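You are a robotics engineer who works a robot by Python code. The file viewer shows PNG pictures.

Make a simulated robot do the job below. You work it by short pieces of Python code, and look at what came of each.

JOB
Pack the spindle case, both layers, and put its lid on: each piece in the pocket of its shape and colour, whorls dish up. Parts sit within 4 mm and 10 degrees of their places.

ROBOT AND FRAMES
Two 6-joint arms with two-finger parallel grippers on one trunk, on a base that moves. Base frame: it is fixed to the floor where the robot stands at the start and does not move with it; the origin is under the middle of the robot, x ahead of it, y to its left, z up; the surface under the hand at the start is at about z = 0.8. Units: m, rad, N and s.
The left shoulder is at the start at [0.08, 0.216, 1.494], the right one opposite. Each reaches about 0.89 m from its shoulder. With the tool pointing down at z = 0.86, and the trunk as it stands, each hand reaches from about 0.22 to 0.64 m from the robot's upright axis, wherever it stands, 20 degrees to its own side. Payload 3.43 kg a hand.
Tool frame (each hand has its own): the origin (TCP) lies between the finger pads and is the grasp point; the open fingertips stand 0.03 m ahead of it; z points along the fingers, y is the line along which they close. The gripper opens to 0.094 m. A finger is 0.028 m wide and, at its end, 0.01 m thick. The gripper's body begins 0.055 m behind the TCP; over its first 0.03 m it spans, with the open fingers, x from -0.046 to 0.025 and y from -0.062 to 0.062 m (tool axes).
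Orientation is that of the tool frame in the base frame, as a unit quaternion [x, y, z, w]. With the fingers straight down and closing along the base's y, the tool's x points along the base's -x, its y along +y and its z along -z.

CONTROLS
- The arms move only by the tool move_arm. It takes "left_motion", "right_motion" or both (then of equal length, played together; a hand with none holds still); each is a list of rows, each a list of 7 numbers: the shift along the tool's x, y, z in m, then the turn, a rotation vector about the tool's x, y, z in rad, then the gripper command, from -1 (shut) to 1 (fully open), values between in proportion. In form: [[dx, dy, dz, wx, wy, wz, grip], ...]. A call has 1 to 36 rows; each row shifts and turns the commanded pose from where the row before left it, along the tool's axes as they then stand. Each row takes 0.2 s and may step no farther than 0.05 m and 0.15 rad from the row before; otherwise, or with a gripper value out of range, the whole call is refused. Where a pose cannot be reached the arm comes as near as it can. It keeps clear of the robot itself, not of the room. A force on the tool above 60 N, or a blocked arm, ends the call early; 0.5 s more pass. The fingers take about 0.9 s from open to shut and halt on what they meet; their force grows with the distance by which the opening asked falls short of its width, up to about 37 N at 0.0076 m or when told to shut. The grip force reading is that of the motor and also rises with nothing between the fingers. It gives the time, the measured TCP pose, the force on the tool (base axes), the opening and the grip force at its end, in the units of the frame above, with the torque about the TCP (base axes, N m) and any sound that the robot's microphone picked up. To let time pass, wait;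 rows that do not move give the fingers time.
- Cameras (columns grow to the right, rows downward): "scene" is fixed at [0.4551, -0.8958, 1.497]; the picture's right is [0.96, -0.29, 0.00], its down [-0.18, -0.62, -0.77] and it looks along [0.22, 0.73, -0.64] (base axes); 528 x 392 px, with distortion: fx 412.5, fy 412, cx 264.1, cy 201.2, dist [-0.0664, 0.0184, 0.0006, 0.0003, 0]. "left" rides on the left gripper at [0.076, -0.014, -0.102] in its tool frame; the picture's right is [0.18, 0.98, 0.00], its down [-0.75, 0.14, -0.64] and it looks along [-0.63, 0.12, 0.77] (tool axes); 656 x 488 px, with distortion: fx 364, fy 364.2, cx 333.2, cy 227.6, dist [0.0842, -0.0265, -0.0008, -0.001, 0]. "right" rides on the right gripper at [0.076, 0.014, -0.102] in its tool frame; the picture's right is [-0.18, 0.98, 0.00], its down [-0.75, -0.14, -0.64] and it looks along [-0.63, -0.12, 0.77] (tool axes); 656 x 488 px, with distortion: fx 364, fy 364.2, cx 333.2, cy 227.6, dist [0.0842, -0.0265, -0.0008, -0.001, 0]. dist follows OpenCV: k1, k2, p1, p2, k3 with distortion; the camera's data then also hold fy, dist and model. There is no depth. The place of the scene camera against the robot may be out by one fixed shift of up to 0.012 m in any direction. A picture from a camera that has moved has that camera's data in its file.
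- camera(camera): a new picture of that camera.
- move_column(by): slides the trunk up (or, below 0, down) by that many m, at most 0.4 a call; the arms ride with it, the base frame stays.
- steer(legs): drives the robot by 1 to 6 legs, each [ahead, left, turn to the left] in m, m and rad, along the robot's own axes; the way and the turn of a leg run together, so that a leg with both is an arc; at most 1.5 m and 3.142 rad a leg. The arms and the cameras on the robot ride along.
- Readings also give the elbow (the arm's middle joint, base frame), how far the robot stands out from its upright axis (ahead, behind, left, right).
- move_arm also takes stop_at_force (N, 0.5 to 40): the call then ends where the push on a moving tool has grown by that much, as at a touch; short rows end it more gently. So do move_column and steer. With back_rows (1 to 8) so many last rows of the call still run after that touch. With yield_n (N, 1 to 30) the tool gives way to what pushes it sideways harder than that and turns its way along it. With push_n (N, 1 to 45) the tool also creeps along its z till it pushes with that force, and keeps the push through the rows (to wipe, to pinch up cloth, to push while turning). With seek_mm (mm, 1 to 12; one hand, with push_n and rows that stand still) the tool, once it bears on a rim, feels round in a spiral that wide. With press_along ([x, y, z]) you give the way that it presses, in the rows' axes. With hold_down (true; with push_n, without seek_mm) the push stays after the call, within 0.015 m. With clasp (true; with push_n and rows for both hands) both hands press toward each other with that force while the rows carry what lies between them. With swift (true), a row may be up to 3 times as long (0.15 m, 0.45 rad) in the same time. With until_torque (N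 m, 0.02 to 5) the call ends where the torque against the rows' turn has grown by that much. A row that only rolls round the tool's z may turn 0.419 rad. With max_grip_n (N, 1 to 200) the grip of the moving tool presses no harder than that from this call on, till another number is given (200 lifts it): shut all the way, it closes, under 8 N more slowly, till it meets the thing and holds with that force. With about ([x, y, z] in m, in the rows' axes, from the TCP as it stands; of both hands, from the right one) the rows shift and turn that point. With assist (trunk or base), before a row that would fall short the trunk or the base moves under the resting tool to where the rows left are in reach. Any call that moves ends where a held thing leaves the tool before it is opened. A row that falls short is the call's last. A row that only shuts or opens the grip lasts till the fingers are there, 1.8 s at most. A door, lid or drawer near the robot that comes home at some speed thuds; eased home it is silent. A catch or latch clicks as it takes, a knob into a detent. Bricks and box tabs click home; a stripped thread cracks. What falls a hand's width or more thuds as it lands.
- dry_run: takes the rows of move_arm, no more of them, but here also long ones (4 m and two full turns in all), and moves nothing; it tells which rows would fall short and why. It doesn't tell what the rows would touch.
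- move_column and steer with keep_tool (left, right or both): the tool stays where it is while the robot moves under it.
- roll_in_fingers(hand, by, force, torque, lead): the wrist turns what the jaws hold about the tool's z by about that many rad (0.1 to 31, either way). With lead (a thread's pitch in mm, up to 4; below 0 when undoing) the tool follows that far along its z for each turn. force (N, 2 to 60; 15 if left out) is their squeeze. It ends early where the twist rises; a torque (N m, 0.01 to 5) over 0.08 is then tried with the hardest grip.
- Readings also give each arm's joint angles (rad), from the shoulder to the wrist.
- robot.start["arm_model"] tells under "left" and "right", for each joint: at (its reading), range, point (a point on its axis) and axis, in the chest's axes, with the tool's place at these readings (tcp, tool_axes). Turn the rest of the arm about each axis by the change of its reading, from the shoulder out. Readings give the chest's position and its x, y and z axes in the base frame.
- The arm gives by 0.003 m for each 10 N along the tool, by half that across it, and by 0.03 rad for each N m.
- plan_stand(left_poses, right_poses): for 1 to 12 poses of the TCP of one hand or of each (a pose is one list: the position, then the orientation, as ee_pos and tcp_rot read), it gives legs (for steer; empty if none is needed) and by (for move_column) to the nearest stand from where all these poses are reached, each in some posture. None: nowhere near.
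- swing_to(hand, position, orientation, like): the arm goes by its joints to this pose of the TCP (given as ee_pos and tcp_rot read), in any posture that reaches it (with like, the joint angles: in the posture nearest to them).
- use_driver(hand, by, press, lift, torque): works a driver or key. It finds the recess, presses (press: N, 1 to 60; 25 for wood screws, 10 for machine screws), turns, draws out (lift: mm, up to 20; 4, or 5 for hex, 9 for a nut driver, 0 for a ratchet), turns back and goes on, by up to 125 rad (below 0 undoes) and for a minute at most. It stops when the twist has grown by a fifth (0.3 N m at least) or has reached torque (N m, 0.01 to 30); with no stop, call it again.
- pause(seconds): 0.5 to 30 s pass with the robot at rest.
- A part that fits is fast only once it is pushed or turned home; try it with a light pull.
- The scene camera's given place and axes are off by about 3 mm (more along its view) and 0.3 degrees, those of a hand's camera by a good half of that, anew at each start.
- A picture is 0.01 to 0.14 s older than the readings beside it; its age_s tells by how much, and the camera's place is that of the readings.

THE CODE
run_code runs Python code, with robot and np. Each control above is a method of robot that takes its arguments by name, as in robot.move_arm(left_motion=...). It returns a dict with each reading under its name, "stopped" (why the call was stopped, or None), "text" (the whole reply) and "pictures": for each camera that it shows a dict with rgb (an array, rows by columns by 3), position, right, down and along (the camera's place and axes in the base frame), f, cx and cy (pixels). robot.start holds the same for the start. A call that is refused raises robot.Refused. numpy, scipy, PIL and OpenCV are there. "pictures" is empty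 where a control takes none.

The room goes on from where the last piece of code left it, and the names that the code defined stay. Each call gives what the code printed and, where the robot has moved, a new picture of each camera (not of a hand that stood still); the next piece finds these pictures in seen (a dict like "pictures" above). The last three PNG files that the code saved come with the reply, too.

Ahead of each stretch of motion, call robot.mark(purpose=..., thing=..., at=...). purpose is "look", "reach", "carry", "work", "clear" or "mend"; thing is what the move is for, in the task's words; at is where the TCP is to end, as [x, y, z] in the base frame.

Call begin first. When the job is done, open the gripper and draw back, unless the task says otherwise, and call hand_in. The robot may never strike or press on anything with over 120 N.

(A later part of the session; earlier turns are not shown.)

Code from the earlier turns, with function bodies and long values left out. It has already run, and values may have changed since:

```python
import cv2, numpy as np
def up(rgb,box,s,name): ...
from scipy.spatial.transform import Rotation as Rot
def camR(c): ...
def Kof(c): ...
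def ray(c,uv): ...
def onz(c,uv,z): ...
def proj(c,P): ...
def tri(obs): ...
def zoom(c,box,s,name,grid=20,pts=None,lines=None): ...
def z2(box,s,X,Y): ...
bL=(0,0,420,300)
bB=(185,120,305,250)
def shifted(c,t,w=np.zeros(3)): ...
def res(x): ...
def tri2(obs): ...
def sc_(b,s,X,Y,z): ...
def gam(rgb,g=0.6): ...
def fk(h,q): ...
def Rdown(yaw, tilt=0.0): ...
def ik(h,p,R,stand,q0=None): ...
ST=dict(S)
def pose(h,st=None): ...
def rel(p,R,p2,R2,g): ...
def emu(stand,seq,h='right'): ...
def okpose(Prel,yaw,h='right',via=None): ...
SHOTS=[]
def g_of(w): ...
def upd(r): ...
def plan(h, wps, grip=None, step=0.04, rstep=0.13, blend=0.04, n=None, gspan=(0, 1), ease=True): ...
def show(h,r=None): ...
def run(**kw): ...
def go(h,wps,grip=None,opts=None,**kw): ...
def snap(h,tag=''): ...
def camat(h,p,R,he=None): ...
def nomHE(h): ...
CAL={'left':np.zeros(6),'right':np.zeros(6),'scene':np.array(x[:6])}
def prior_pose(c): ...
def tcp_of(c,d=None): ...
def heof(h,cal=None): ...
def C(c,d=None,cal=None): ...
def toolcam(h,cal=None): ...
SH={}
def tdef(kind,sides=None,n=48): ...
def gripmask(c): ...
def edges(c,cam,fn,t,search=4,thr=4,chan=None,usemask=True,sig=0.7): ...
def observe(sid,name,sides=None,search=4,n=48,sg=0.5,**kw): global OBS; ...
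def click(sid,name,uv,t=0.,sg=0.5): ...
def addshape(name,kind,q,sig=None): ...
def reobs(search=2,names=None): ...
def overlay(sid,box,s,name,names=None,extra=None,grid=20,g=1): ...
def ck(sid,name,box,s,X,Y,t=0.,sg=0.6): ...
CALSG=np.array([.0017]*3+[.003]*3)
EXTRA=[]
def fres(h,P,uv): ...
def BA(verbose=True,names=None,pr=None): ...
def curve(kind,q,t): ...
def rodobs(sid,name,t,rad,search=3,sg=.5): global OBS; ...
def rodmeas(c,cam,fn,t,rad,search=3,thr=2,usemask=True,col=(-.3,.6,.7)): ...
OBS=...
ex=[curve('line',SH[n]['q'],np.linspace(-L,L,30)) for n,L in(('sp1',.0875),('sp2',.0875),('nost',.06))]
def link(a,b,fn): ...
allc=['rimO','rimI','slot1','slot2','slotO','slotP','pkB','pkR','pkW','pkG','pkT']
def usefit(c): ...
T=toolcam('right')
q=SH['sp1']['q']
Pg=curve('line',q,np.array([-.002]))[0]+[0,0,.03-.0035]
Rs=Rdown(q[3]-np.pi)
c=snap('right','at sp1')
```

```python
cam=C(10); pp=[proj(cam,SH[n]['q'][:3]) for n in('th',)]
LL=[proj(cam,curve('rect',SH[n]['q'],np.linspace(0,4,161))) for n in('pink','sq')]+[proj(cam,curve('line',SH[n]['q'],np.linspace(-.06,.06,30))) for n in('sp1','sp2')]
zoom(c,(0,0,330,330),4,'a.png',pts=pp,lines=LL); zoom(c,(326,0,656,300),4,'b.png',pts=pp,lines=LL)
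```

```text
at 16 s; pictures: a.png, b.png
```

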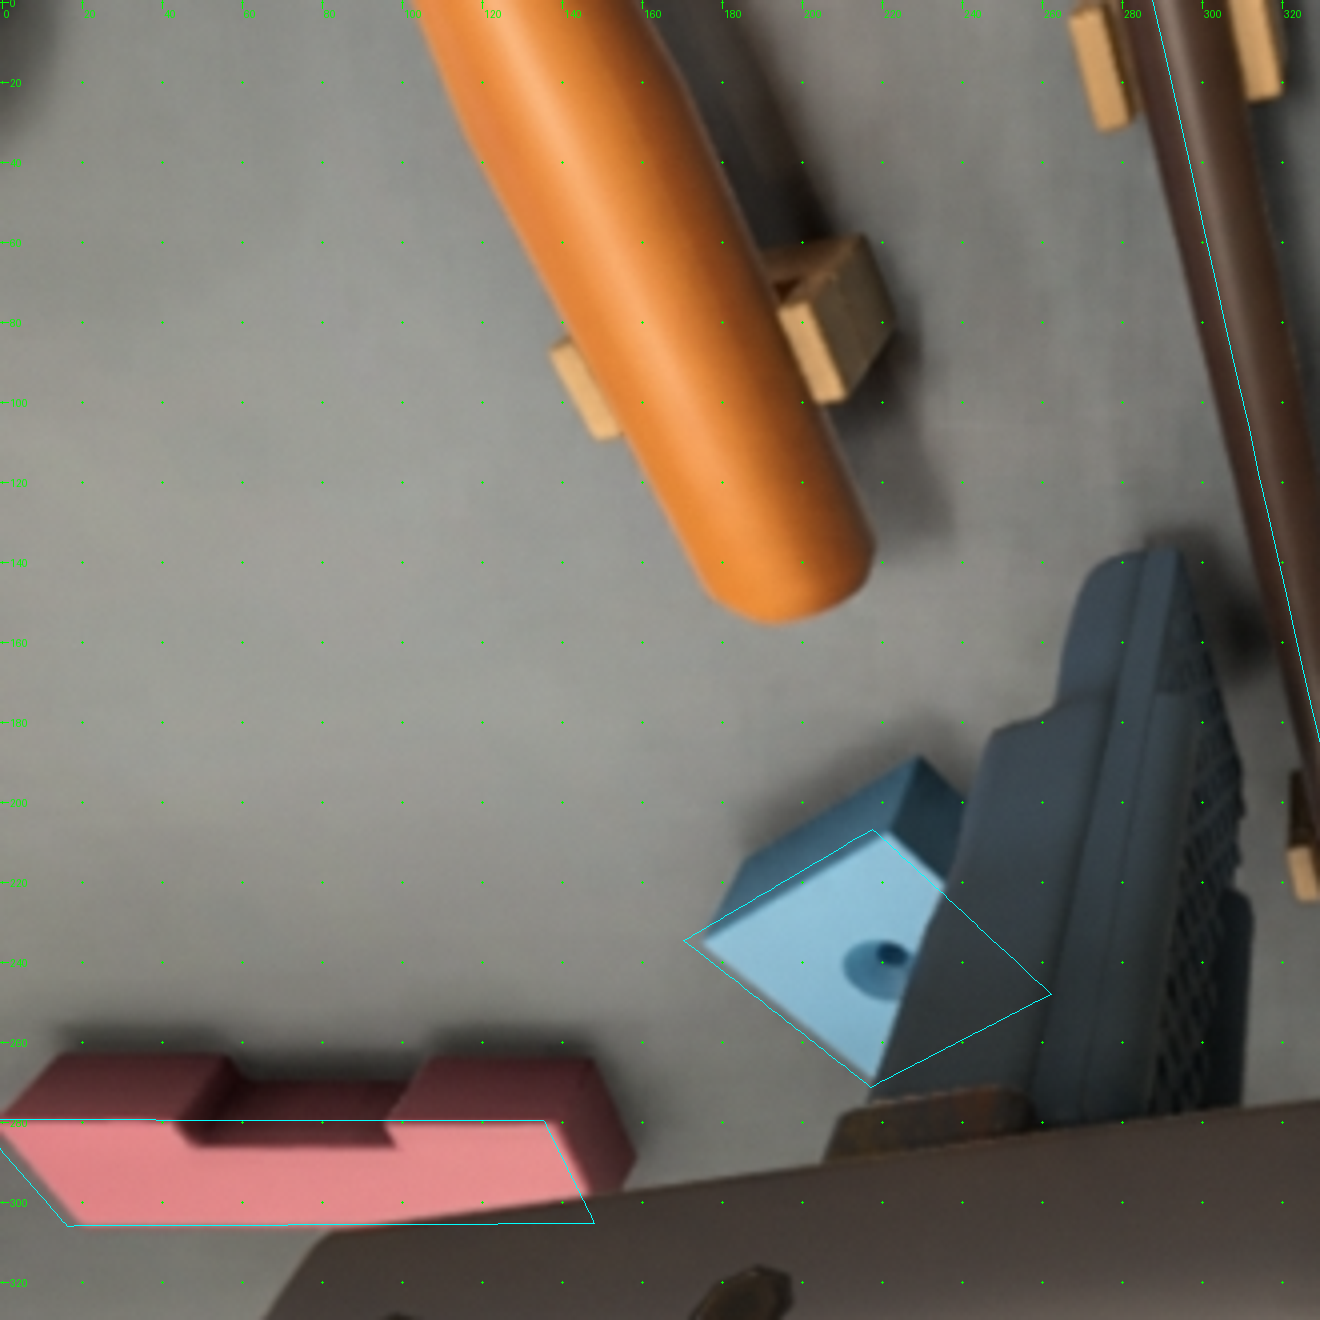

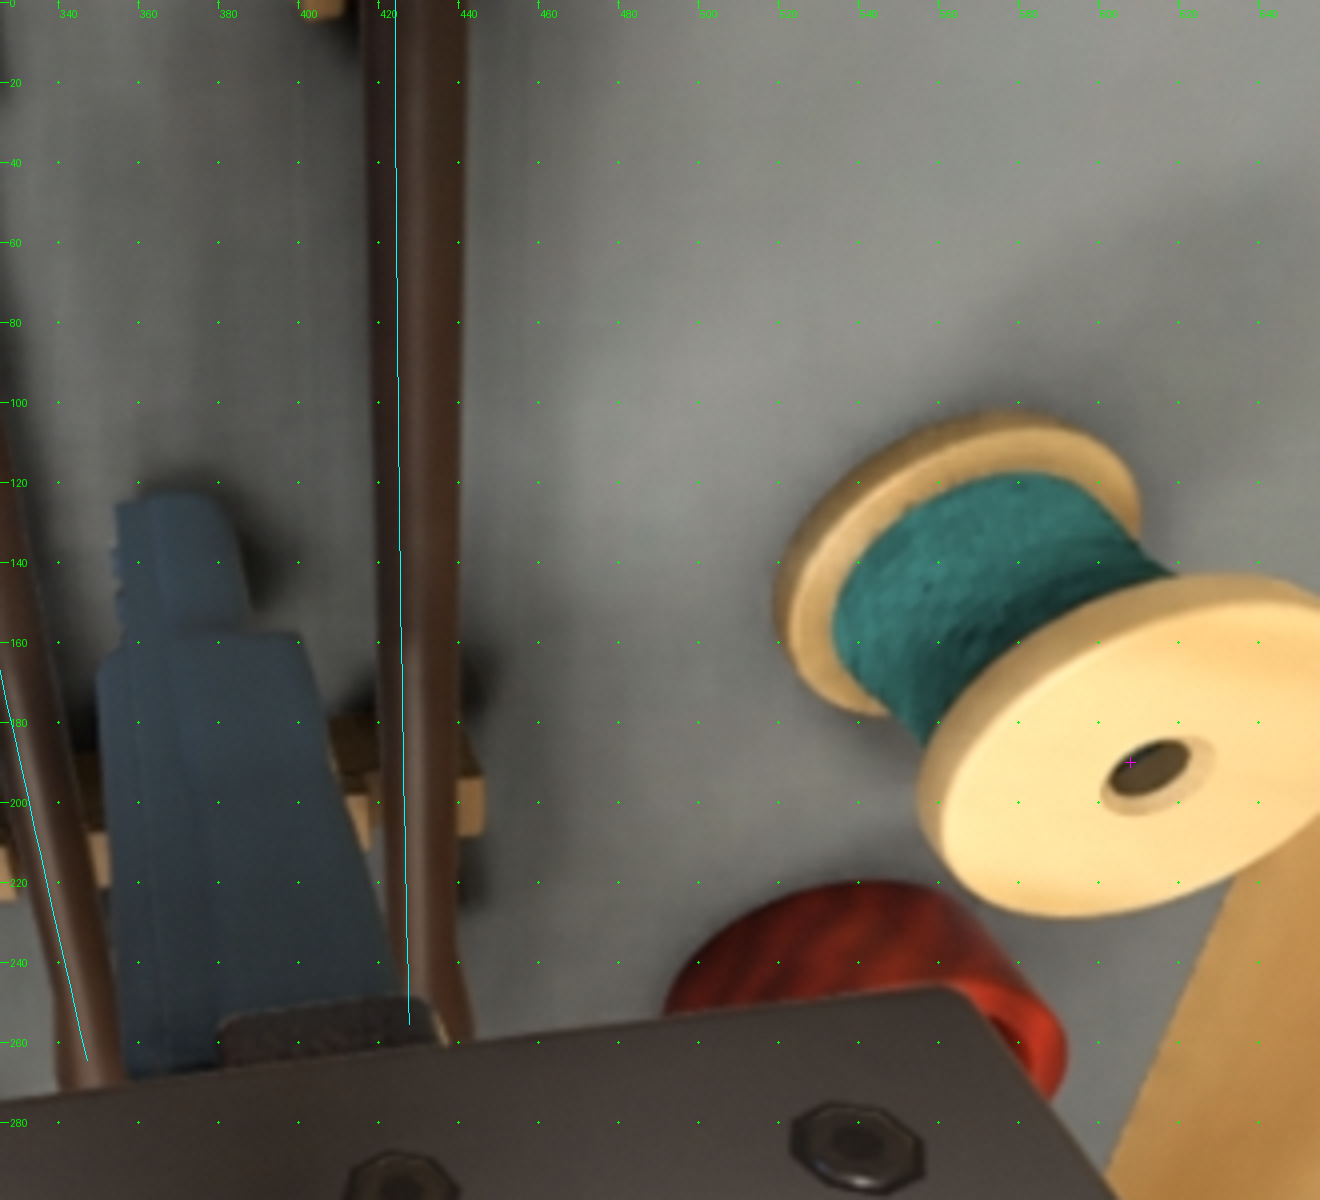

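```python
PSG=np.array([.0008]*3+[.0012]*3)
def BA(verbose=True,names=None,pr=None):
    obs=[o for o in OBS if names is None or o['name'] in names]
    sids=sorted({o['sid'] for o in obs if SHOTS[o['sid']]['hand']!='scene'}); nms=sorted({o['name'] for o in obs})
    idx={};x0=[]
    def add(k,v): idx[k]=slice(len(x0),len(x0)+len(v)); x0.extend(v)
    for h in CAL: add(h,CAL[h])
    for s_ in sids: add(s_,SHOTS[s_].get('d',np.zeros(6)))
    for n_ in nms: add('s'+n_,SH[n_]['q'])
    x=np.array(x0); blocks=[]
    for h in CAL:
        sg=np.array([.007]*3+[.004]*3) if h=='scene' else CALSG
        blocks.append(([h],lambda x,h=h,sg=sg:x[idx[h]]/sg))
    for s_ in sids: blocks.append(([s_],lambda x,s_=s_:x[idx[s_]]/PSG))
    for n_ in nms: blocks.append((['s'+n_],lambda x,n_=n_:(x[idx['s'+n_]]-SH[n_]['q0'])/SH[n_]['sig']))
    for ks,fn in EXTRA:
        if all(k in idx for k in ks): blocks.append((ks,lambda x,ks=ks,fn=fn:np.atleast_1d(fn(*[x[idx[k]] for k in ks]))))
    colsof=lambda keys:np.concatenate([np.arange(idx[k].start,idx[k].stop) for k in keys])
    for it in range(5):
        H=np.zeros((len(x),len(x))); g=np.zeros(len(x))
        for keys,f in blocks:
            r=f(x); cols=colsof(keys); J=np.zeros((len(r),len(cols)))
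            for j,k in enumerate(cols):
                x[k]+=1e-6; J[:,j]=(f(x)-r)/1e-6; x[k]-=1e-6
            H[np.ix_(cols,cols)]+=J.T@J; g[cols]+=J.T@r
        for sid in sorted({o['sid'] for o in obs}):
            c=SHOTS[sid]; h=c['hand']; oo=[o for o in obs if o['sid']==sid]; ck_=colsof([h]+([sid] if h!='scene' else []))
            mk=lambda:C(c,x[idx[sid]] if h!='scene' else None,x[idx[h]])
            Ps=[curve(SH[o['name']]['kind'],x[idx['s'+o['name']]],o['t']) for o in oo]; PA=np.vstack(Ps); cam=mk(); u0=proj(cam,PA)
            NN=np.vstack([o['n'] for o in oo]); Jc=np.zeros((len(PA),len(ck_)))
            for j,k in enumerate(ck_):
                x[k]+=1e-6; Jc[:,j]=((proj(mk(),PA)-u0)*NN).sum(1)/1e-6; x[k]-=1e-6
            JP=np.stack([((proj(cam,PA+1e-6*e)-u0)*NN).sum(1)/1e-6 for e in np.eye(3)],1); a=0
            for o,P in zip(oo,Ps):
                sl=slice(a,a+len(P)); a+=len(P); cs_=colsof(['s'+o['name']]); q=x[cs_]; kind=SH[o['name']]['kind']
                Js=np.stack([((curve(kind,q+1e-6*e,o['t'])-P)*JP[sl]).sum(1)/1e-6 for e in np.eye(len(q))],1)
                r=((u0[sl]-o['uv'])*o['n']).sum(1); o['r']=r; w=1/np.sqrt(1+(r/(4.,1.5,.8,.6,.6)[it])**2)/o['sg']
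                J=np.c_[Jc[sl],Js]*w[:,None]; cols=np.r_[ck_,cs_]; H[np.ix_(cols,cols)]+=J.T@J; g[cols]+=J.T@(r*w)
        x-=np.linalg.solve(H,g)
    sd=np.sqrt(np.diag(np.linalg.inv(H)))
    for h in CAL: CAL[h]=x[idx[h]].copy()
    for s_ in sids: SHOTS[s_]['d']=x[idx[s_]].copy(); SHOTS[s_]['sd']=sd[idx[s_]]
    for n_ in nms: SH[n_]['q']=x[idx['s'+n_]].copy(); SH[n_]['sd']=sd[idx['s'+n_]]
    if verbose:
        for h in (CAL if verbose>1 else ['right']): print(h,(CAL[h]*1e3).round(2),'sd',(sd[idx[h]]*1e3).round(2))
        for s_ in (sids if verbose>1 else sids[-2:]): print(s_,(SHOTS[s_]['d']*1e3).round(2),tcp_of(SHOTS[s_])[0])
        for n_ in (nms if pr is None else pr):
            if n_ in nms: print(n_,SH[n_]['q'],'sd',(SH[n_]['sd']*1e3).round(1),[(o['sid'],len(o['r']),round(float(np.median(np.abs(o['r']))),2)) for o in obs if o['name']==n_ and(o['kw'] is not None or o['sides']=='rod')][-8:])
ck(10,'sq',(0,0),4,887,833,2.);ck(10,'sq',(0,0),4,702,943,3.);ck(10,'pink',(0,0),4,556,1124,2.);ck(10,'pink',(0,0),4,82,1228,0.)
BA(0)
observe(10,'sq',search=2,n=24);observe(10,'pink',(0,1,3),search=2,n=24);observe(10,'mat',search=3,n=150)
for n in('sp1','sp2'): rodobs(10,n,np.linspace(-.035,.045,20),.004,search=3)
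BA(0)
def faceobs(sid,name,col=(1,1,1),search=3,sides=None,n=40,**kw):
    # edge of a bright face: brightness (or the given colour) falls going outward
    c=SHOTS[sid]; cam=C(c); q=SH[name]['q']; k=SH[name]['kind']; t0=np.array([.5])
    u=proj(cam,curve(k,q,t0))[0]; tg=proj(cam,curve(k,q,t0+1e-3))[0]-u; sg=np.sign(np.array([tg[1],-tg[0]])@(u-proj(cam,q[:3])))
    return observe(sid,name,sides,search,n=n,chan=-sg*np.array(col)/np.linalg.norm(col)/1.7,**kw)
for n,s,ids in(('tT','th',(0,5,9,10)),('tB','bh',(0,1,4,9)),('tG','gh',(0,1,5,6))):
    addshape(n,'circle',list(SH[s]['q']+[0,0,.001])+[.0143])
    for k in range(2):
        for sid in ids: faceobs(sid,n,search=3-k)
        BA(0)
OBS=[o for o in OBS if o['name'] not in('th','bh','gh')]
BA(2,pr=['mat','sq','pink','sp1','sp2','sp1e','tT','tB','tG'])
p,R=tcp_of(SHOTS[10]); print('axis in tool',(curve('line',SH['sp1']['q'],np.array([-.05,0,.05]))-p)@R,'end',R.T@(SH['sp1e']['q']-p))
```

```text
10 sp1 16 diam 0.0075
10 sp2 14 diam 0.0077
left [-0.59  0.46  1.38 -0.96 -0.93  1.91] sd [0.62 0.47 0.92 2.55 2.59 1.87]
right [-0.88  1.69 -1.4   2.87 -0.39  0.54] sd [0.55 0.23 0.89 1.03 1.33 1.36]
scene [ 2.6   3.21 -4.26 -2.73  2.62  1.38] sd [1.94 1.89 2.4  2.48 2.33 1.72]
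fing [-0.19  1.42 -0.01 -0.   -0.   -0.  ] sd [0.2  0.52 1.4  3.   3.   3.  ]
1 [ 0.19 -0.06  0.82  0.22 -0.15 -0.28] [ 0.4552 -0.4752  1.0488]
2 [ 0.45 -0.04  0.19 -0.1  -0.22  0.08] [0.5313 0.0148 1.0485]
4 [-0.29  0.08 -0.12 -0.04  0.21 -0.04] [ 0.4606 -0.3311  1.0399]
5 [-0.15 -0.23  0.45 -0.12 -0.59  0.11] [ 0.6818 -0.4521  1.039 ]
6 [ 0.22 -0.58 -0.31 -0.26 -0.19 -0.5 ] [ 0.6805 -0.4514  1.0003]
9 [ 0.48  0.17 -0.66  0.55 -0.62  0.52] [ 0.7957 -0.4252  0.9333]
10 [-0.91  0.6  -0.36  0.27  1.07  0.17] [ 0.7935 -0.4355  0.859 ]
mat [ 0.722  -0.4326  0.817  -0.0549  0.4203  0.3199] sd [0.5 0.5 1.  1.5 0.9 0.8] [(0, 88, 0.23), (1, 41, 0.1), (4, 40, 0.06), (5, 36, 0.1), (6, 11, 0.06), (9, 17, 0.2), (10, 7, 0.09)]
sq [ 0.7326 -0.4635  0.8328  0.3446  0.0298  0.0298] sd [0.4 0.4 1.  5.  0.2 0.2] [(0, 32, 0.09), (5, 32, 0.07), (6, 32, 0.08), (9, 15, 0.03), (10, 13, 0.04)]
pink [ 0.6407 -0.4831  0.8298 -0.2515  0.0697  0.0217] sd [0.4 0.4 1.  4.  0.2 0.2] [(0, 24, 0.13), (1, 24, 0.19), (5, 11, 0.03), (6, 12, 0.08), (9, 11, 0.06), (10, 13, 0.25)]
sp1 [ 0.7928 -0.433   0.833   1.5138] sd [0.5 0.  1.  3.1] [(5, 14, 0.11), (6, 15, 0.05), (9, 14, 0.23), (10, 16, 0.14)]
sp2 [ 0.8329 -0.436   0.8328  1.5141] sd [0.5 0.  1.  3. ] [(5, 15, 0.08), (6, 16, 0.08), (9, 13, 0.09), (10, 14, 0.09)]
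sp1e [ 0.788  -0.5211  0.8332] sd [0.6 0.6 1.2] []
tT [ 0.8877 -0.4549  0.8564  0.0159] sd [0.6 0.6 1.  0.1] [(0, 40, 0.1), (5, 40, 0.13), (9, 33, 0.1), (10, 30, 0.13)]
tB [ 0.6164 -0.3982  0.8567  0.016 ] sd [0.5 0.4 0.9 0.1] [(0, 40, 0.11), (1, 40, 0.08), (4, 40, 0.09), (9, 13, 0.07)]
tG [ 0.634  -0.5435  0.8567  0.0159] sd [0.5 0.5 1.  0.1] [(0, 40, 0.1), (1, 40, 0.19), (5, 19, 0.11), (6, 25, 0.13)]
axis in tool [[-0.0475 -0.001   0.026 ]
 [ 0.0025 -0.0008  0.026 ]
 [ 0.0525 -0.0006  0.0259]] end [-0.0857 -0.001   0.0259]
at 16 s; pictures: none, as the robot has not moved
```

```python
usefit(SHOTS[10])
r=run(right_motion=[[0,-0.0007,0,0,0,0,g_of(0.017)],[0,0,0,0,0,0,-1]],max_grip_n=12)
c=snap('right','closed sp1'); print(c['id'])
```

```text
right t=17.9 p [ 0.7929 -0.4353  0.8596] ypr [-93.08  -0.08  -0.08] w 0.0073 gf 11.0 F [0.1, 0.6, -1.1] chest z 1.4536 stopped: None
  >> ["right joints allow a turn about the tool's z of: [1.571, -4.363]"]
11
at 18 s; pictures: scene, right
```

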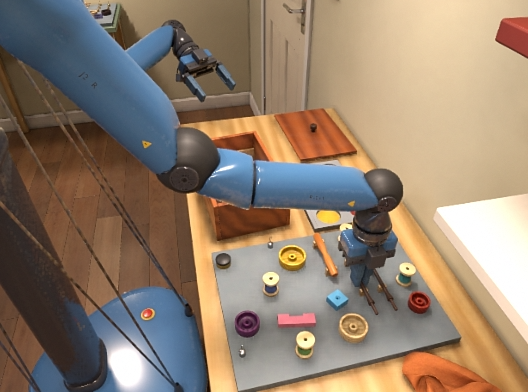

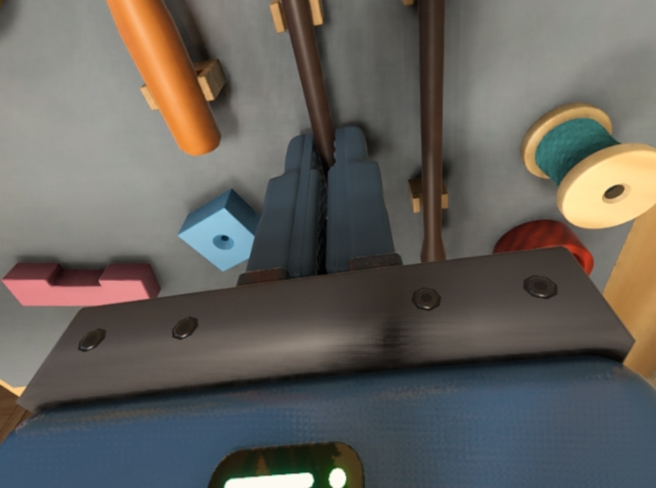

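```python
def locate(sid,spec,passes=(4,2),verbose=1,pr=()):
    for s in passes:
        for it in spec:
            n,kind=it[0],it[1]; kw=dict(it[2]) if len(it)>2 else {}
            if kind=='e': observe(sid,n,kw.pop('sides',None),s,**kw)
            elif kind=='f': faceobs(sid,n,search=s,**kw)
            elif kind=='r': rodobs(sid,n,kw['t'],kw['rad'],search=s)
        BA(0)
    c=SHOTS[sid]
    if verbose:
        print('shot',sid,'tcp',tcp_of(c)[0],'d',(c['d']*1e3).round(2),'sd',(c['sd']*1e3).round(2),[(o['name'],len(o['r']),round(float(np.median(np.abs(o['r']))),2)) for o in OBS if o['sid']==sid])
        for n in pr: print(n,SH[n]['q'],(SH[n]['sd']*1e3).round(1))
locate(11,[('sq','e',dict(n=24)),('pink','e',dict(sides=(0,1,3),n=24)),('tT','f'),('sp2','r',dict(t=np.linspace(-.035,.045,20),rad=.004))])
p,R=usefit(SHOTS[11]); ENDX=(R.T@(SH['sp1e']['q']-p)); print('end in tool',ENDX)
def heldrod(c,rad,t=np.linspace(.024,.055,14),z=.026,col=(-.3,.6,.7)):
    T=toolcam('right'); e=rodmeas(c,T,lambda tt:np.c_[tt,0*tt,0*tt+z],t,rad,4,usemask=False,col=col)
    return np.c_[onz(T,e[:,1:3],z)[:,:2],e[:,5]]
print(heldrod(SHOTS[11],.004))
Rc=Rdown(0.02-np.pi/2)
robot.mark(purpose='carry',thing='first spindle',at=[0.596,-0.075,0.857])
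r=go('right',[(p+[0,0,.07],R),((0.74,-0.36,0.965),R),((0.597,-0.07,0.96),Rc)],blend=0.06)
c=snap('right','over slot2'); print(c['id']); print(heldrod(c,.004))
```

```text
11 sp2 17 diam 0.0077
11 sp2 16 diam 0.0077
shot 11 tcp [ 0.7931 -0.4352  0.8594] d [-0.59  0.19  0.   -0.    0.54  0.28] sd [0.43 0.39 0.4  1.17 0.86 0.86] [('sq', 20, 0.05), ('pink', 14, 0.09), ('tT', 29, 0.14), ('sp2', 16, 0.07)]
end in tool [-0.0861 -0.0004  0.0265]
[[ 0.024  -0.0001  0.0075]
 [ 0.0264 -0.0001  0.0076]
 [ 0.0288 -0.0001  0.0076]
 [ 0.0312 -0.0001  0.0075]
 [ 0.0335 -0.0001  0.0075]
 [ 0.0359 -0.      0.0077]
 [ 0.0383 -0.      0.0077]
 [ 0.0407 -0.0001  0.0076]
 [ 0.0431 -0.0001  0.0075]
 [ 0.0455 -0.0001  0.0075]
 [ 0.0479 -0.0001  0.0075]
 [ 0.0502  0.0002  0.0081]
 [ 0.0526 -0.0004  0.0095]]
right t=21.4 p [ 0.595  -0.0683  0.9607] ypr [-88.79  -0.33   0.32] w 0.0073 gf 11.3 F [0.5, 0.0, 0.0] chest z 1.4536 stopped: None
  >> ["right joints allow a turn about the tool's z of: [0.698, -5.236]"]
12
Traceback (most recent call last):
  File "code30", line 23, in <module>
    c=snap('right','over slot2'); print(c['id']); print(heldrod(c,.004))
                                                        ~~~~~~~^^^^^^^^
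  File "code30", line 18, in heldrod
    return np.c_[onz(T,e[:,1:3],z)[:,:2],e[:,5]]
                 ~~~^^^^^^^^^^^^^^
  File "code2", line 15, in onz
    d=ray(c,uv); o=np.array(c['position'],float)
  File "code2", line 10, in ray
    p=cv2.undistortPointsIter(np.array(uv,float).reshape(-1,1,2),Kof(c),np.array(c['dist'],float),None,None,(3,50,1e-9)).reshape(-1,2)
      ~~~~~~~~~~~~~~~~~~~~~~~^^^^^^^^^^^^^^^^^^^^^^^^^^^^^^^^^^^^^^^^^^^^^^^^^^^^^^^^^^^^^^^^^^^^^^^^^^^^^^^^^^^^^^^^^^^
cv2.error: OpenCV(4.12.0) /io/opencv/modules/calib3d/src/undistort.dispatch.cpp:347: error: (-215:Assertion failed) CV_IS_MAT(_src) && CV_IS_MAT(_dst) && (_src->rows == 1 || _src->cols == 1) && (_dst->rows == 1 || _dst->cols == 1) && _src->cols + _src->rows - 1 == _dst->rows + _dst->cols - 1 && (CV_MAT_TYPE(_src->type) == CV_32FC2 || CV_MAT_TYPE(_src->type) == CV_64FC2) && (CV_MAT_TYPE(_dst->type) == CV_32FC2 || CV_MAT_TYPE(_dst->type) == CV_64FC2) in function 'cvUndistortPointsInternal'
at 21 s; pictures: scene, right
```

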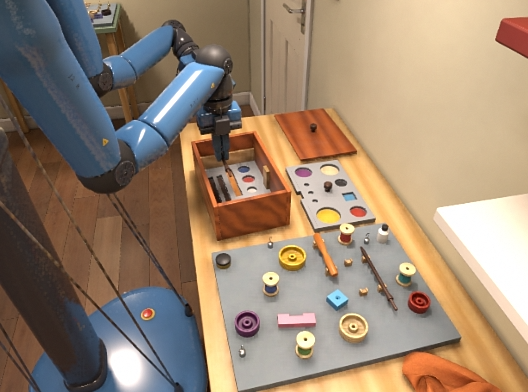

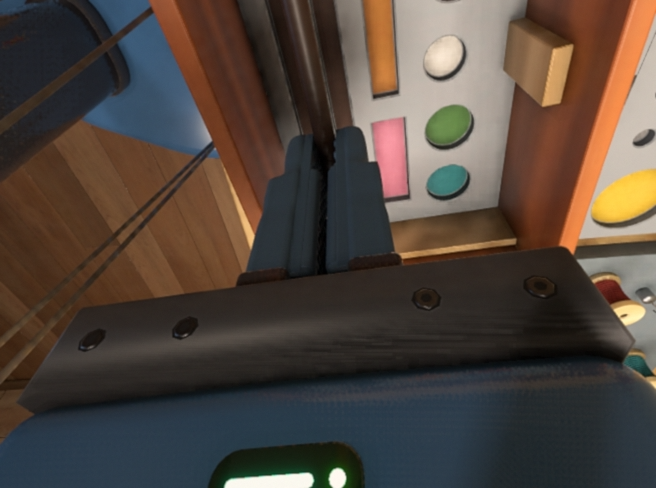

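```python
s13=snap('scene'); p,R=tcp_of(SHOTS[12])
ax=np.array([p+R@[x_,0,.026] for x_ in np.linspace(-.086,.083,20)])
zoom(gam(s13['rgb'],.7),(190,95,270,210),10,'a.png',grid=10,lines=[proj(C(s13),ax)])
zoom(gam(SHOTS[12]['rgb'],.6),(220,0,420,200),5,'b.png',grid=10); zoom(gam(SHOTS[11]['rgb'],.6),(220,0,420,200),5,'c.png',grid=10)
```

```text
at 21 s; pictures: a.png, b.png, c.png
```

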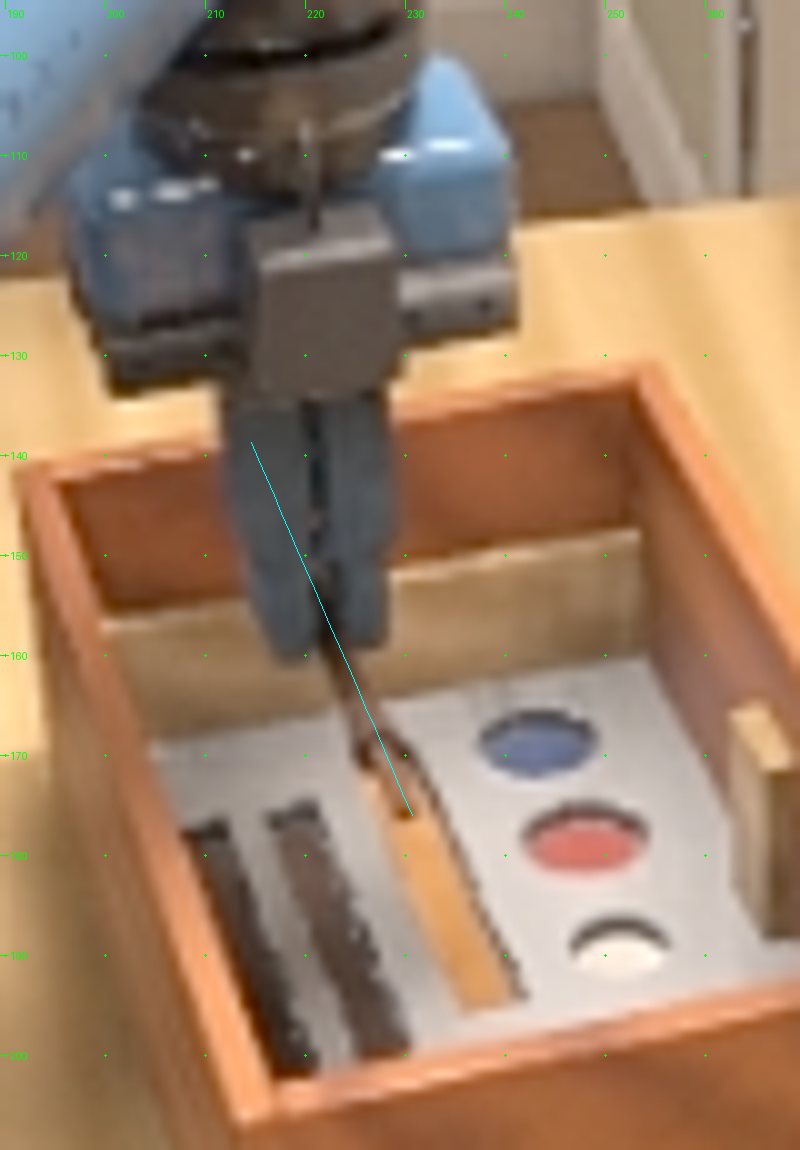

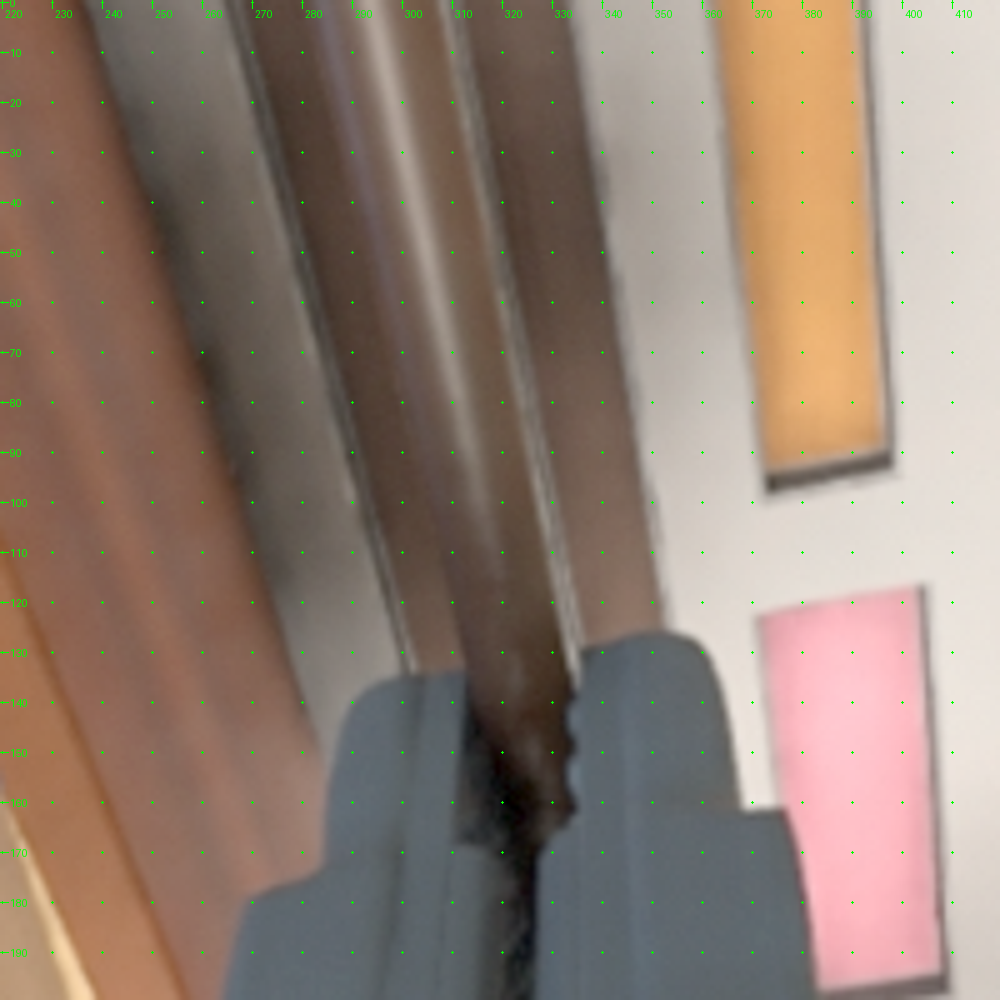

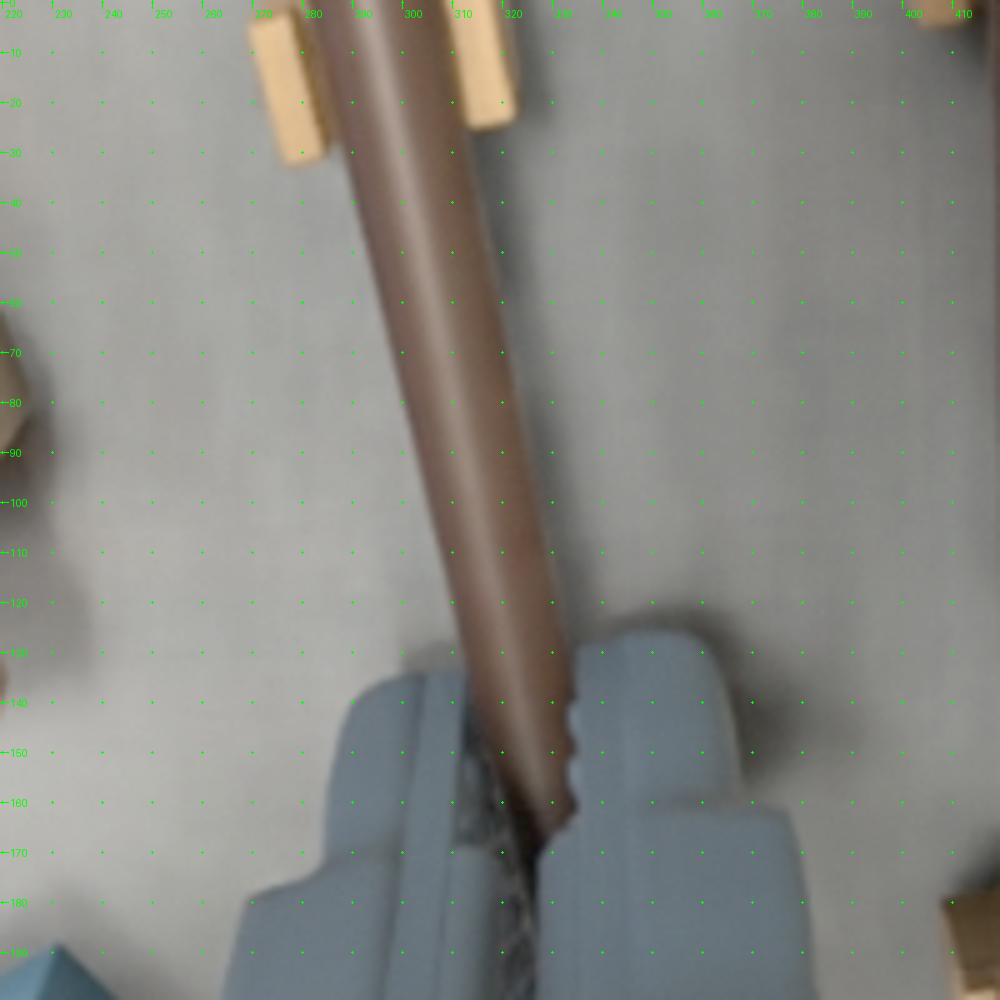

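```python
cam=C(12)
for n,uv in(('pkG',(448.7,126)),('pkT',(447.5,181.5)),('pkW',(444.5,57))):
    SH[n]['q'][:2]=onz(cam,uv,SH[n]['q'][2])[:2]; SH[n]['q0'][:3]=SH[n]['q'][:3]
b12=(220,0)
ck(12,'slotO',b12,5,765,495,0.);ck(12,'slotO',b12,5,897,470,1.);ck(12,'slotP',b12,5,756,613,3.);ck(12,'slotP',b12,5,928,582,2.);ck(12,'slotP',b12,5,951,994,1.)
BA(0)
PK=dict(col=(0,-1,-1))
for s in(3,2):
    for n,ids in(('pkB',(0,2)),('pkR',(0,2)),('pkW',(0,2,4,12)),('pkG',(12,)),('pkT',(12,))):
        for sid in ids: faceobs(sid,n,search=s,**PK)
    faceobs(2,'pkT',search=s,sides=(170,330),**PK)
    faceobs(2,'slot2',search=s,**PK);faceobs(2,'slotO',search=s,**PK);faceobs(2,'slotP',search=s,**PK)
    faceobs(12,'slotO',search=s,**PK);faceobs(12,'slotP',search=s,**PK);faceobs(12,'slot2',search=s,sides=(1,),n=90,**PK);faceobs(12,'slot1',search=s+1,sides=(3,),n=90,**PK)
    faceobs(0,'slotO',search=s,**PK)
    for sid in(2,12,4):
        observe(sid,'rimO',search=s,n=150); observe(sid,'rimI',search=s,n=150)
    BA(0)
BA(2,pr=allc)
overlay(12,(140,0,656,330),3,'a.png',names=allc); overlay(2,(0,0,420,300),3,'b.png',names=allc)
```

```text
left [-0.49  0.17  1.36 -2.11 -2.16  0.27] sd [0.5  0.4  0.85 2.05 1.99 1.57]
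right [-0.81  1.75 -1.51  2.72 -1.19  1.49] sd [0.44 0.21 0.83 0.91 1.12 1.14]
scene [ 1.56  5.15 -2.84 -5.49  2.09 -0.55] sd [1.68 1.27 2.12 1.66 2.15 1.3 ]
fing [-0.19  1.39 -0.36 -0.   -0.   -0.  ] sd [0.18 0.43 1.33 3.   3.   3.  ]
1 [ 0.05  0.11  0.79  0.3  -0.05 -0.23] [ 0.4551 -0.475   1.0488]
2 [ 0.53  0.11  0.17 -0.03 -0.43  0.65] [0.5314 0.015  1.0485]
4 [-0.5   0.32  0.19  0.64  0.08  0.15] [ 0.4604 -0.3308  1.0402]
5 [-0.13 -0.28  0.46 -0.11 -0.59  0.04] [ 0.6818 -0.4522  1.039 ]
6 [ 0.27 -0.62 -0.33 -0.25 -0.18 -0.5 ] [ 0.6806 -0.4514  1.0003]
9 [ 0.88  0.21 -0.63  0.66 -0.88  0.44] [ 0.7961 -0.4252  0.9333]
10 [-0.49  0.59 -0.4   0.52  1.07 -0.05] [ 0.7939 -0.4355  0.8589]
11 [-0.41  0.23 -0.    0.02  0.62  0.2 ] [ 0.7933 -0.4352  0.8594]
12 [-0.22 -0.75 -0.08 -0.5   0.17 -0.51] [ 0.5955 -0.0694  0.9607]
rimO [ 0.6308 -0.0741  0.9075  0.019   0.1793  0.2798] sd [0.6 0.6 0.9 1.6 0.5 0.8] [(2, 134, 0.18), (12, 40, 0.16), (4, 11, 0.08)]
rimI [ 0.6307 -0.0741  0.9075  0.019   0.1609  0.2614] sd [0.6 0.6 0.9 1.6 0.5 0.8] [(2, 145, 0.17), (12, 43, 0.2), (4, 11, 0.08)]
slot1 [ 0.5728 -0.0752  0.819   0.019   0.0138  0.1713] sd [0.6 0.6 1.  1.7 0.3 0.6] [(12, 15, 0.1)]
slot2 [ 0.5975 -0.0748  0.819   0.019   0.0138  0.1713] sd [0.5 0.6 1.  1.6 0.3 0.6] [(2, 52, 0.17), (12, 14, 0.18)]
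slotO [ 0.6278 -0.0292  0.819   0.019   0.0181  0.1221] sd [0.6 0.6 1.  1.7 0.2 0.5] [(2, 37, 0.13), (12, 24, 0.12), (0, 52, 0.17)]
slotP [ 0.63   -0.1422  0.819   0.019   0.0244  0.0716] sd [0.6 0.6 1.  1.7 0.3 0.4] [(2, 32, 0.12), (12, 36, 0.17)]
pkB [0.669  0.0205 0.819  0.0168] sd [0.7 0.7 1.  0.2] [(0, 40, 0.14), (2, 40, 0.09)]
pkR [ 0.6699 -0.0264  0.819   0.0168] sd [0.7 0.7 1.  0.2] [(0, 40, 0.13), (2, 40, 0.09)]
pkW [ 0.6663 -0.0732  0.819   0.0132] sd [0.6 0.6 1.  0.1] [(0, 25, 0.05), (2, 16, 0.17), (4, 17, 0.1), (12, 38, 0.17)]
pkG [ 0.6715 -0.1205  0.819   0.0167] sd [0.6 0.6 1.  0.1] [(12, 40, 0.09)]
pkT [ 0.6724 -0.1674  0.819   0.0168] sd [0.6 0.6 1.  0.1] [(12, 40, 0.18), (2, 18, 0.08)]
at 21 s; pictures: a.png, b.png
```

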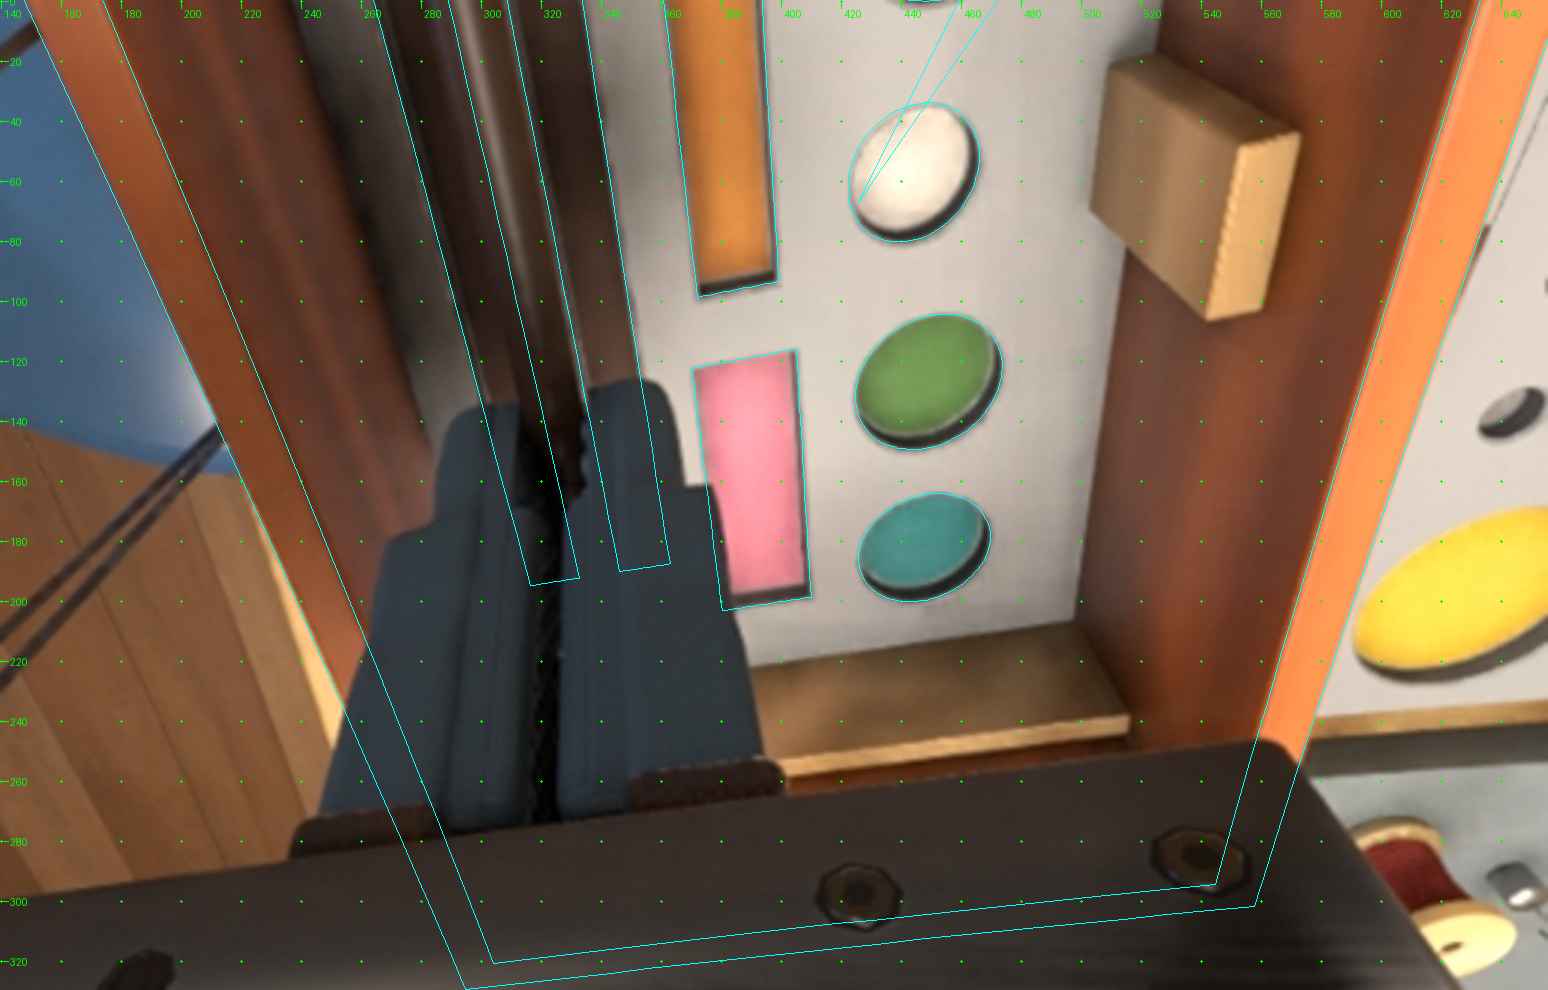

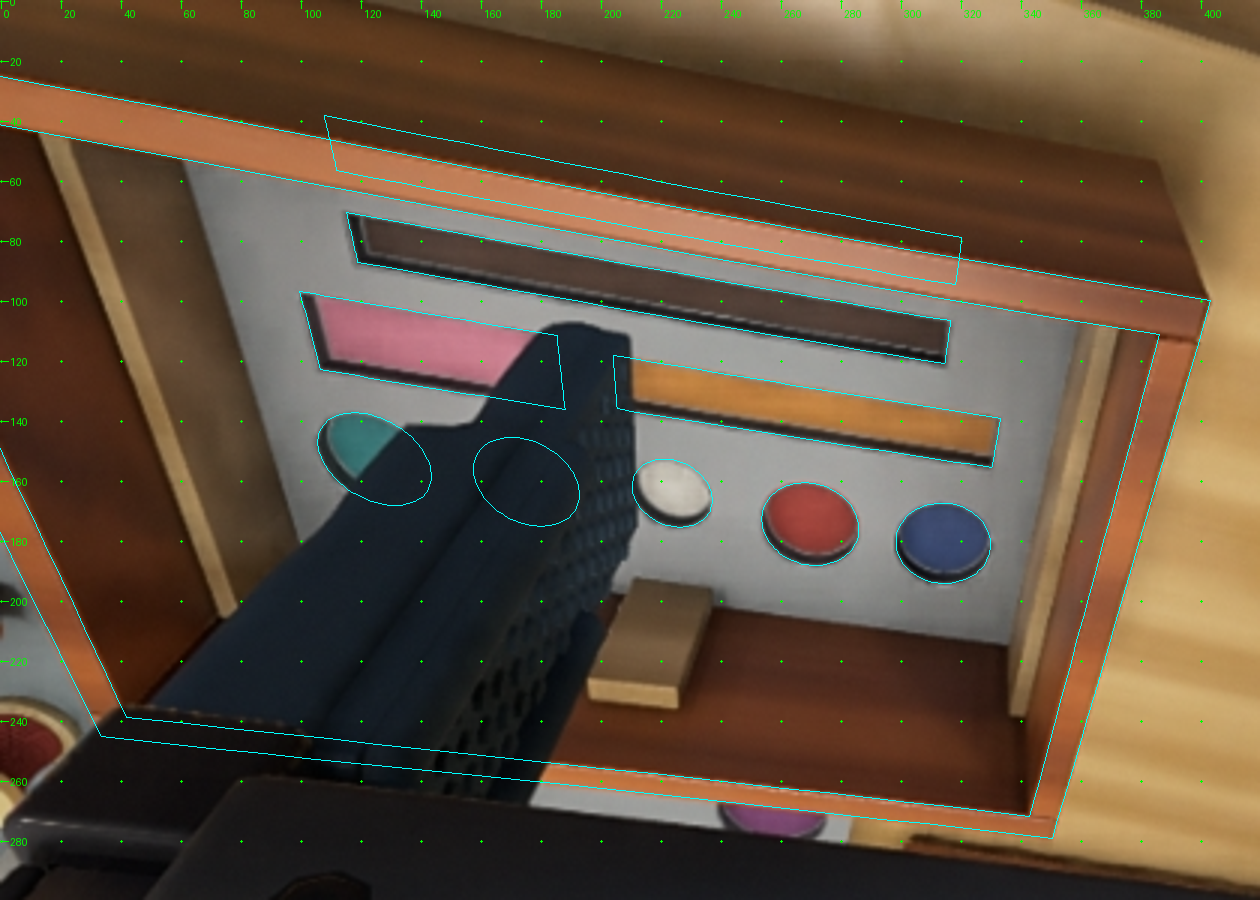

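```python
_proj=proj
def proj(c,P):
    uv=_proj(c,P); P=np.array(P,float); q=(P.reshape(-1,3)-np.array(c['position']))@camR(c).T
    bad=(q[:,2]<=0)|((q[:,0]**2+q[:,1]**2)>2.6*q[:,2]**2)
    if bad.any() and P.ndim>1: uv[bad]=(q[bad,:2]/np.maximum(q[bad,2:],1e-3)*c['f']+[c['cx'],c['cy']]).clip(-1e5,1e5)
    return uv
def Rz(a): return Rot.from_euler('z',a).as_matrix()
def Ry(a): return Rot.from_euler('y',a).as_matrix()
def slotpose(name,held,dz,tilt=5):
    q=SH[name]['q']; R=Rz(q[3])@Ry(np.radians(tilt))@Rdown(-np.pi/2)
    return q[:3]+[0,0,dz]-R@np.array(held),R
p,R=tcp_of(SHOTS[11]); ENDX=R.T@(SH['sp1e']['q']-p); print(ENDX, R.T@(curve('line',SH['sp1']['q'],np.array([0.]))[0]-p))
HELD=[ENDX[0]+.085,0,.0263]
usefit(SHOTS[12]); P,Rp=slotpose('slot2',HELD,0.02); print(P)
r=go('right',[(P+[0,0,.055],Rp),(P,Rp)],step=0.025)
c=snap('right','pre slot2'); print(c['id'])
CASE=[(n,'f',PK) for n in('pkR','pkW','pkG','pkT','slotO','slotP')]
locate(c['id'],CASE)
overlay(c['id'],(100,0,656,300),2,'a.png',names=allc)
```

```text
[-0.0862 -0.0004  0.0264] [ 0.0022 -0.0002  0.0265]
[ 0.5998 -0.0735  0.8652]
right t=23.0 p [ 0.5992 -0.0728  0.8636] ypr [-88.8    0.46  -5.26] w 0.0073 gf 11.0 F [-0.4, 0.5, -1.5] chest z 1.4536 stopped: None
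  >> ["right joints allow a turn about the tool's z of: [0.698, -5.236]"]
14
shot 14 tcp [ 0.5996 -0.0736  0.8641] d [-0.09 -0.12  0.35 -0.02 -0.12 -0.39] sd [0.47 0.49 0.52 1.18 1.17 1.07] [('pkR', 14, 0.08), ('pkW', 37, 0.33), ('pkG', 40, 0.12), ('slotO', 27, 0.13), ('slotP', 17, 0.21)]
at 23 s; pictures: scene, right, a.png
```

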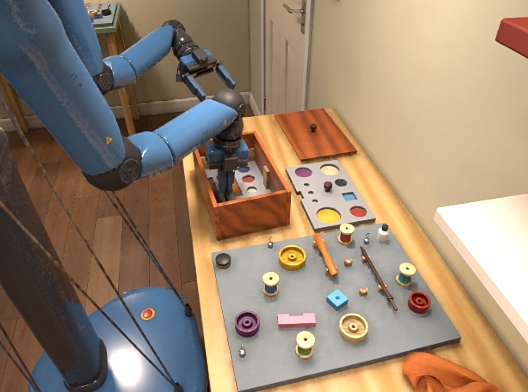

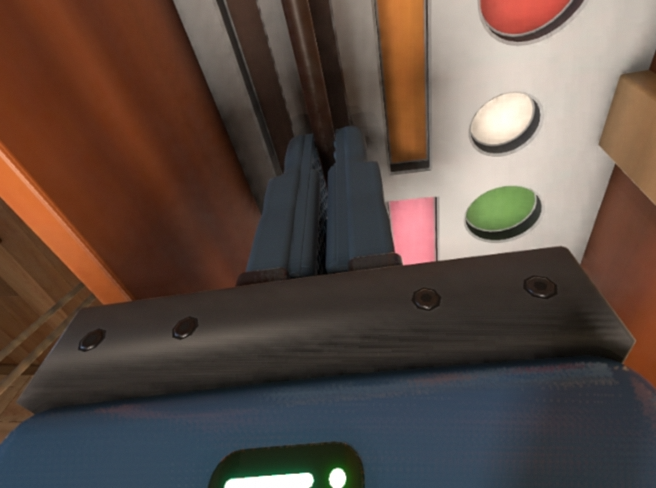

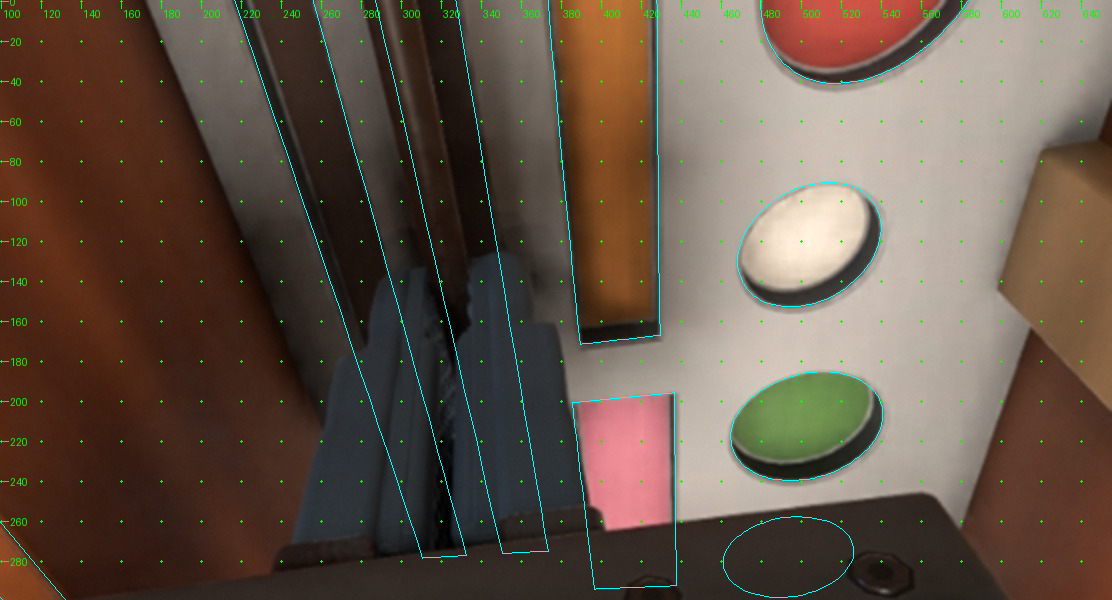

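```python
usefit(SHOTS[14]); P,Rp=slotpose('slot2',HELD,0.007); print(P,SH['slot2']['q'],SH['rimO']['q'])
r=go('right',[(P,Rp)],n=3,opts=dict(stop_at_force=3))
if r['stopped'] is None:
    robot.mark(purpose='clear',thing='first spindle',at=list(P+[0.006,0,0.11]))
    r=run(right_motion=[[0,0,0,0,0,0,g_of(0.0135)],[0,0,0,0,0,0,g_of(0.0135)]])
c=snap('right','released sp1'); print(c['id'])
zoom(gam(c['rgb'],.6),(200,0,460,280),4,'a.png',grid=0)
```

```text
[ 0.5999 -0.0734  0.8522] [ 0.5976 -0.0746  0.819   0.0197  0.0138  0.1713] [ 0.6309 -0.0739  0.9074  0.0196  0.1793  0.2798]
right t=24.5 p [ 0.5994 -0.0723  0.8518] ypr [-88.78  -0.11  -5.19] w 0.0073 gf 11.1 F [-0.9, -0.1, 0.1] chest z 1.4536 stopped: stopped in row 3 (right hand): the force on the tool changed by as much as was asked; the commanded pose now lies on the row's line, as far along as the tool got
  >> ["right joints allow a turn about the tool's z of: [0.698, -5.236]", "stopped in row 3 (right hand): the force on the tool changed by as much as was asked; the commanded pose now lies on the row's line, as far along as the tool got"]
15
at 25 s; pictures: scene, right, a.png
```

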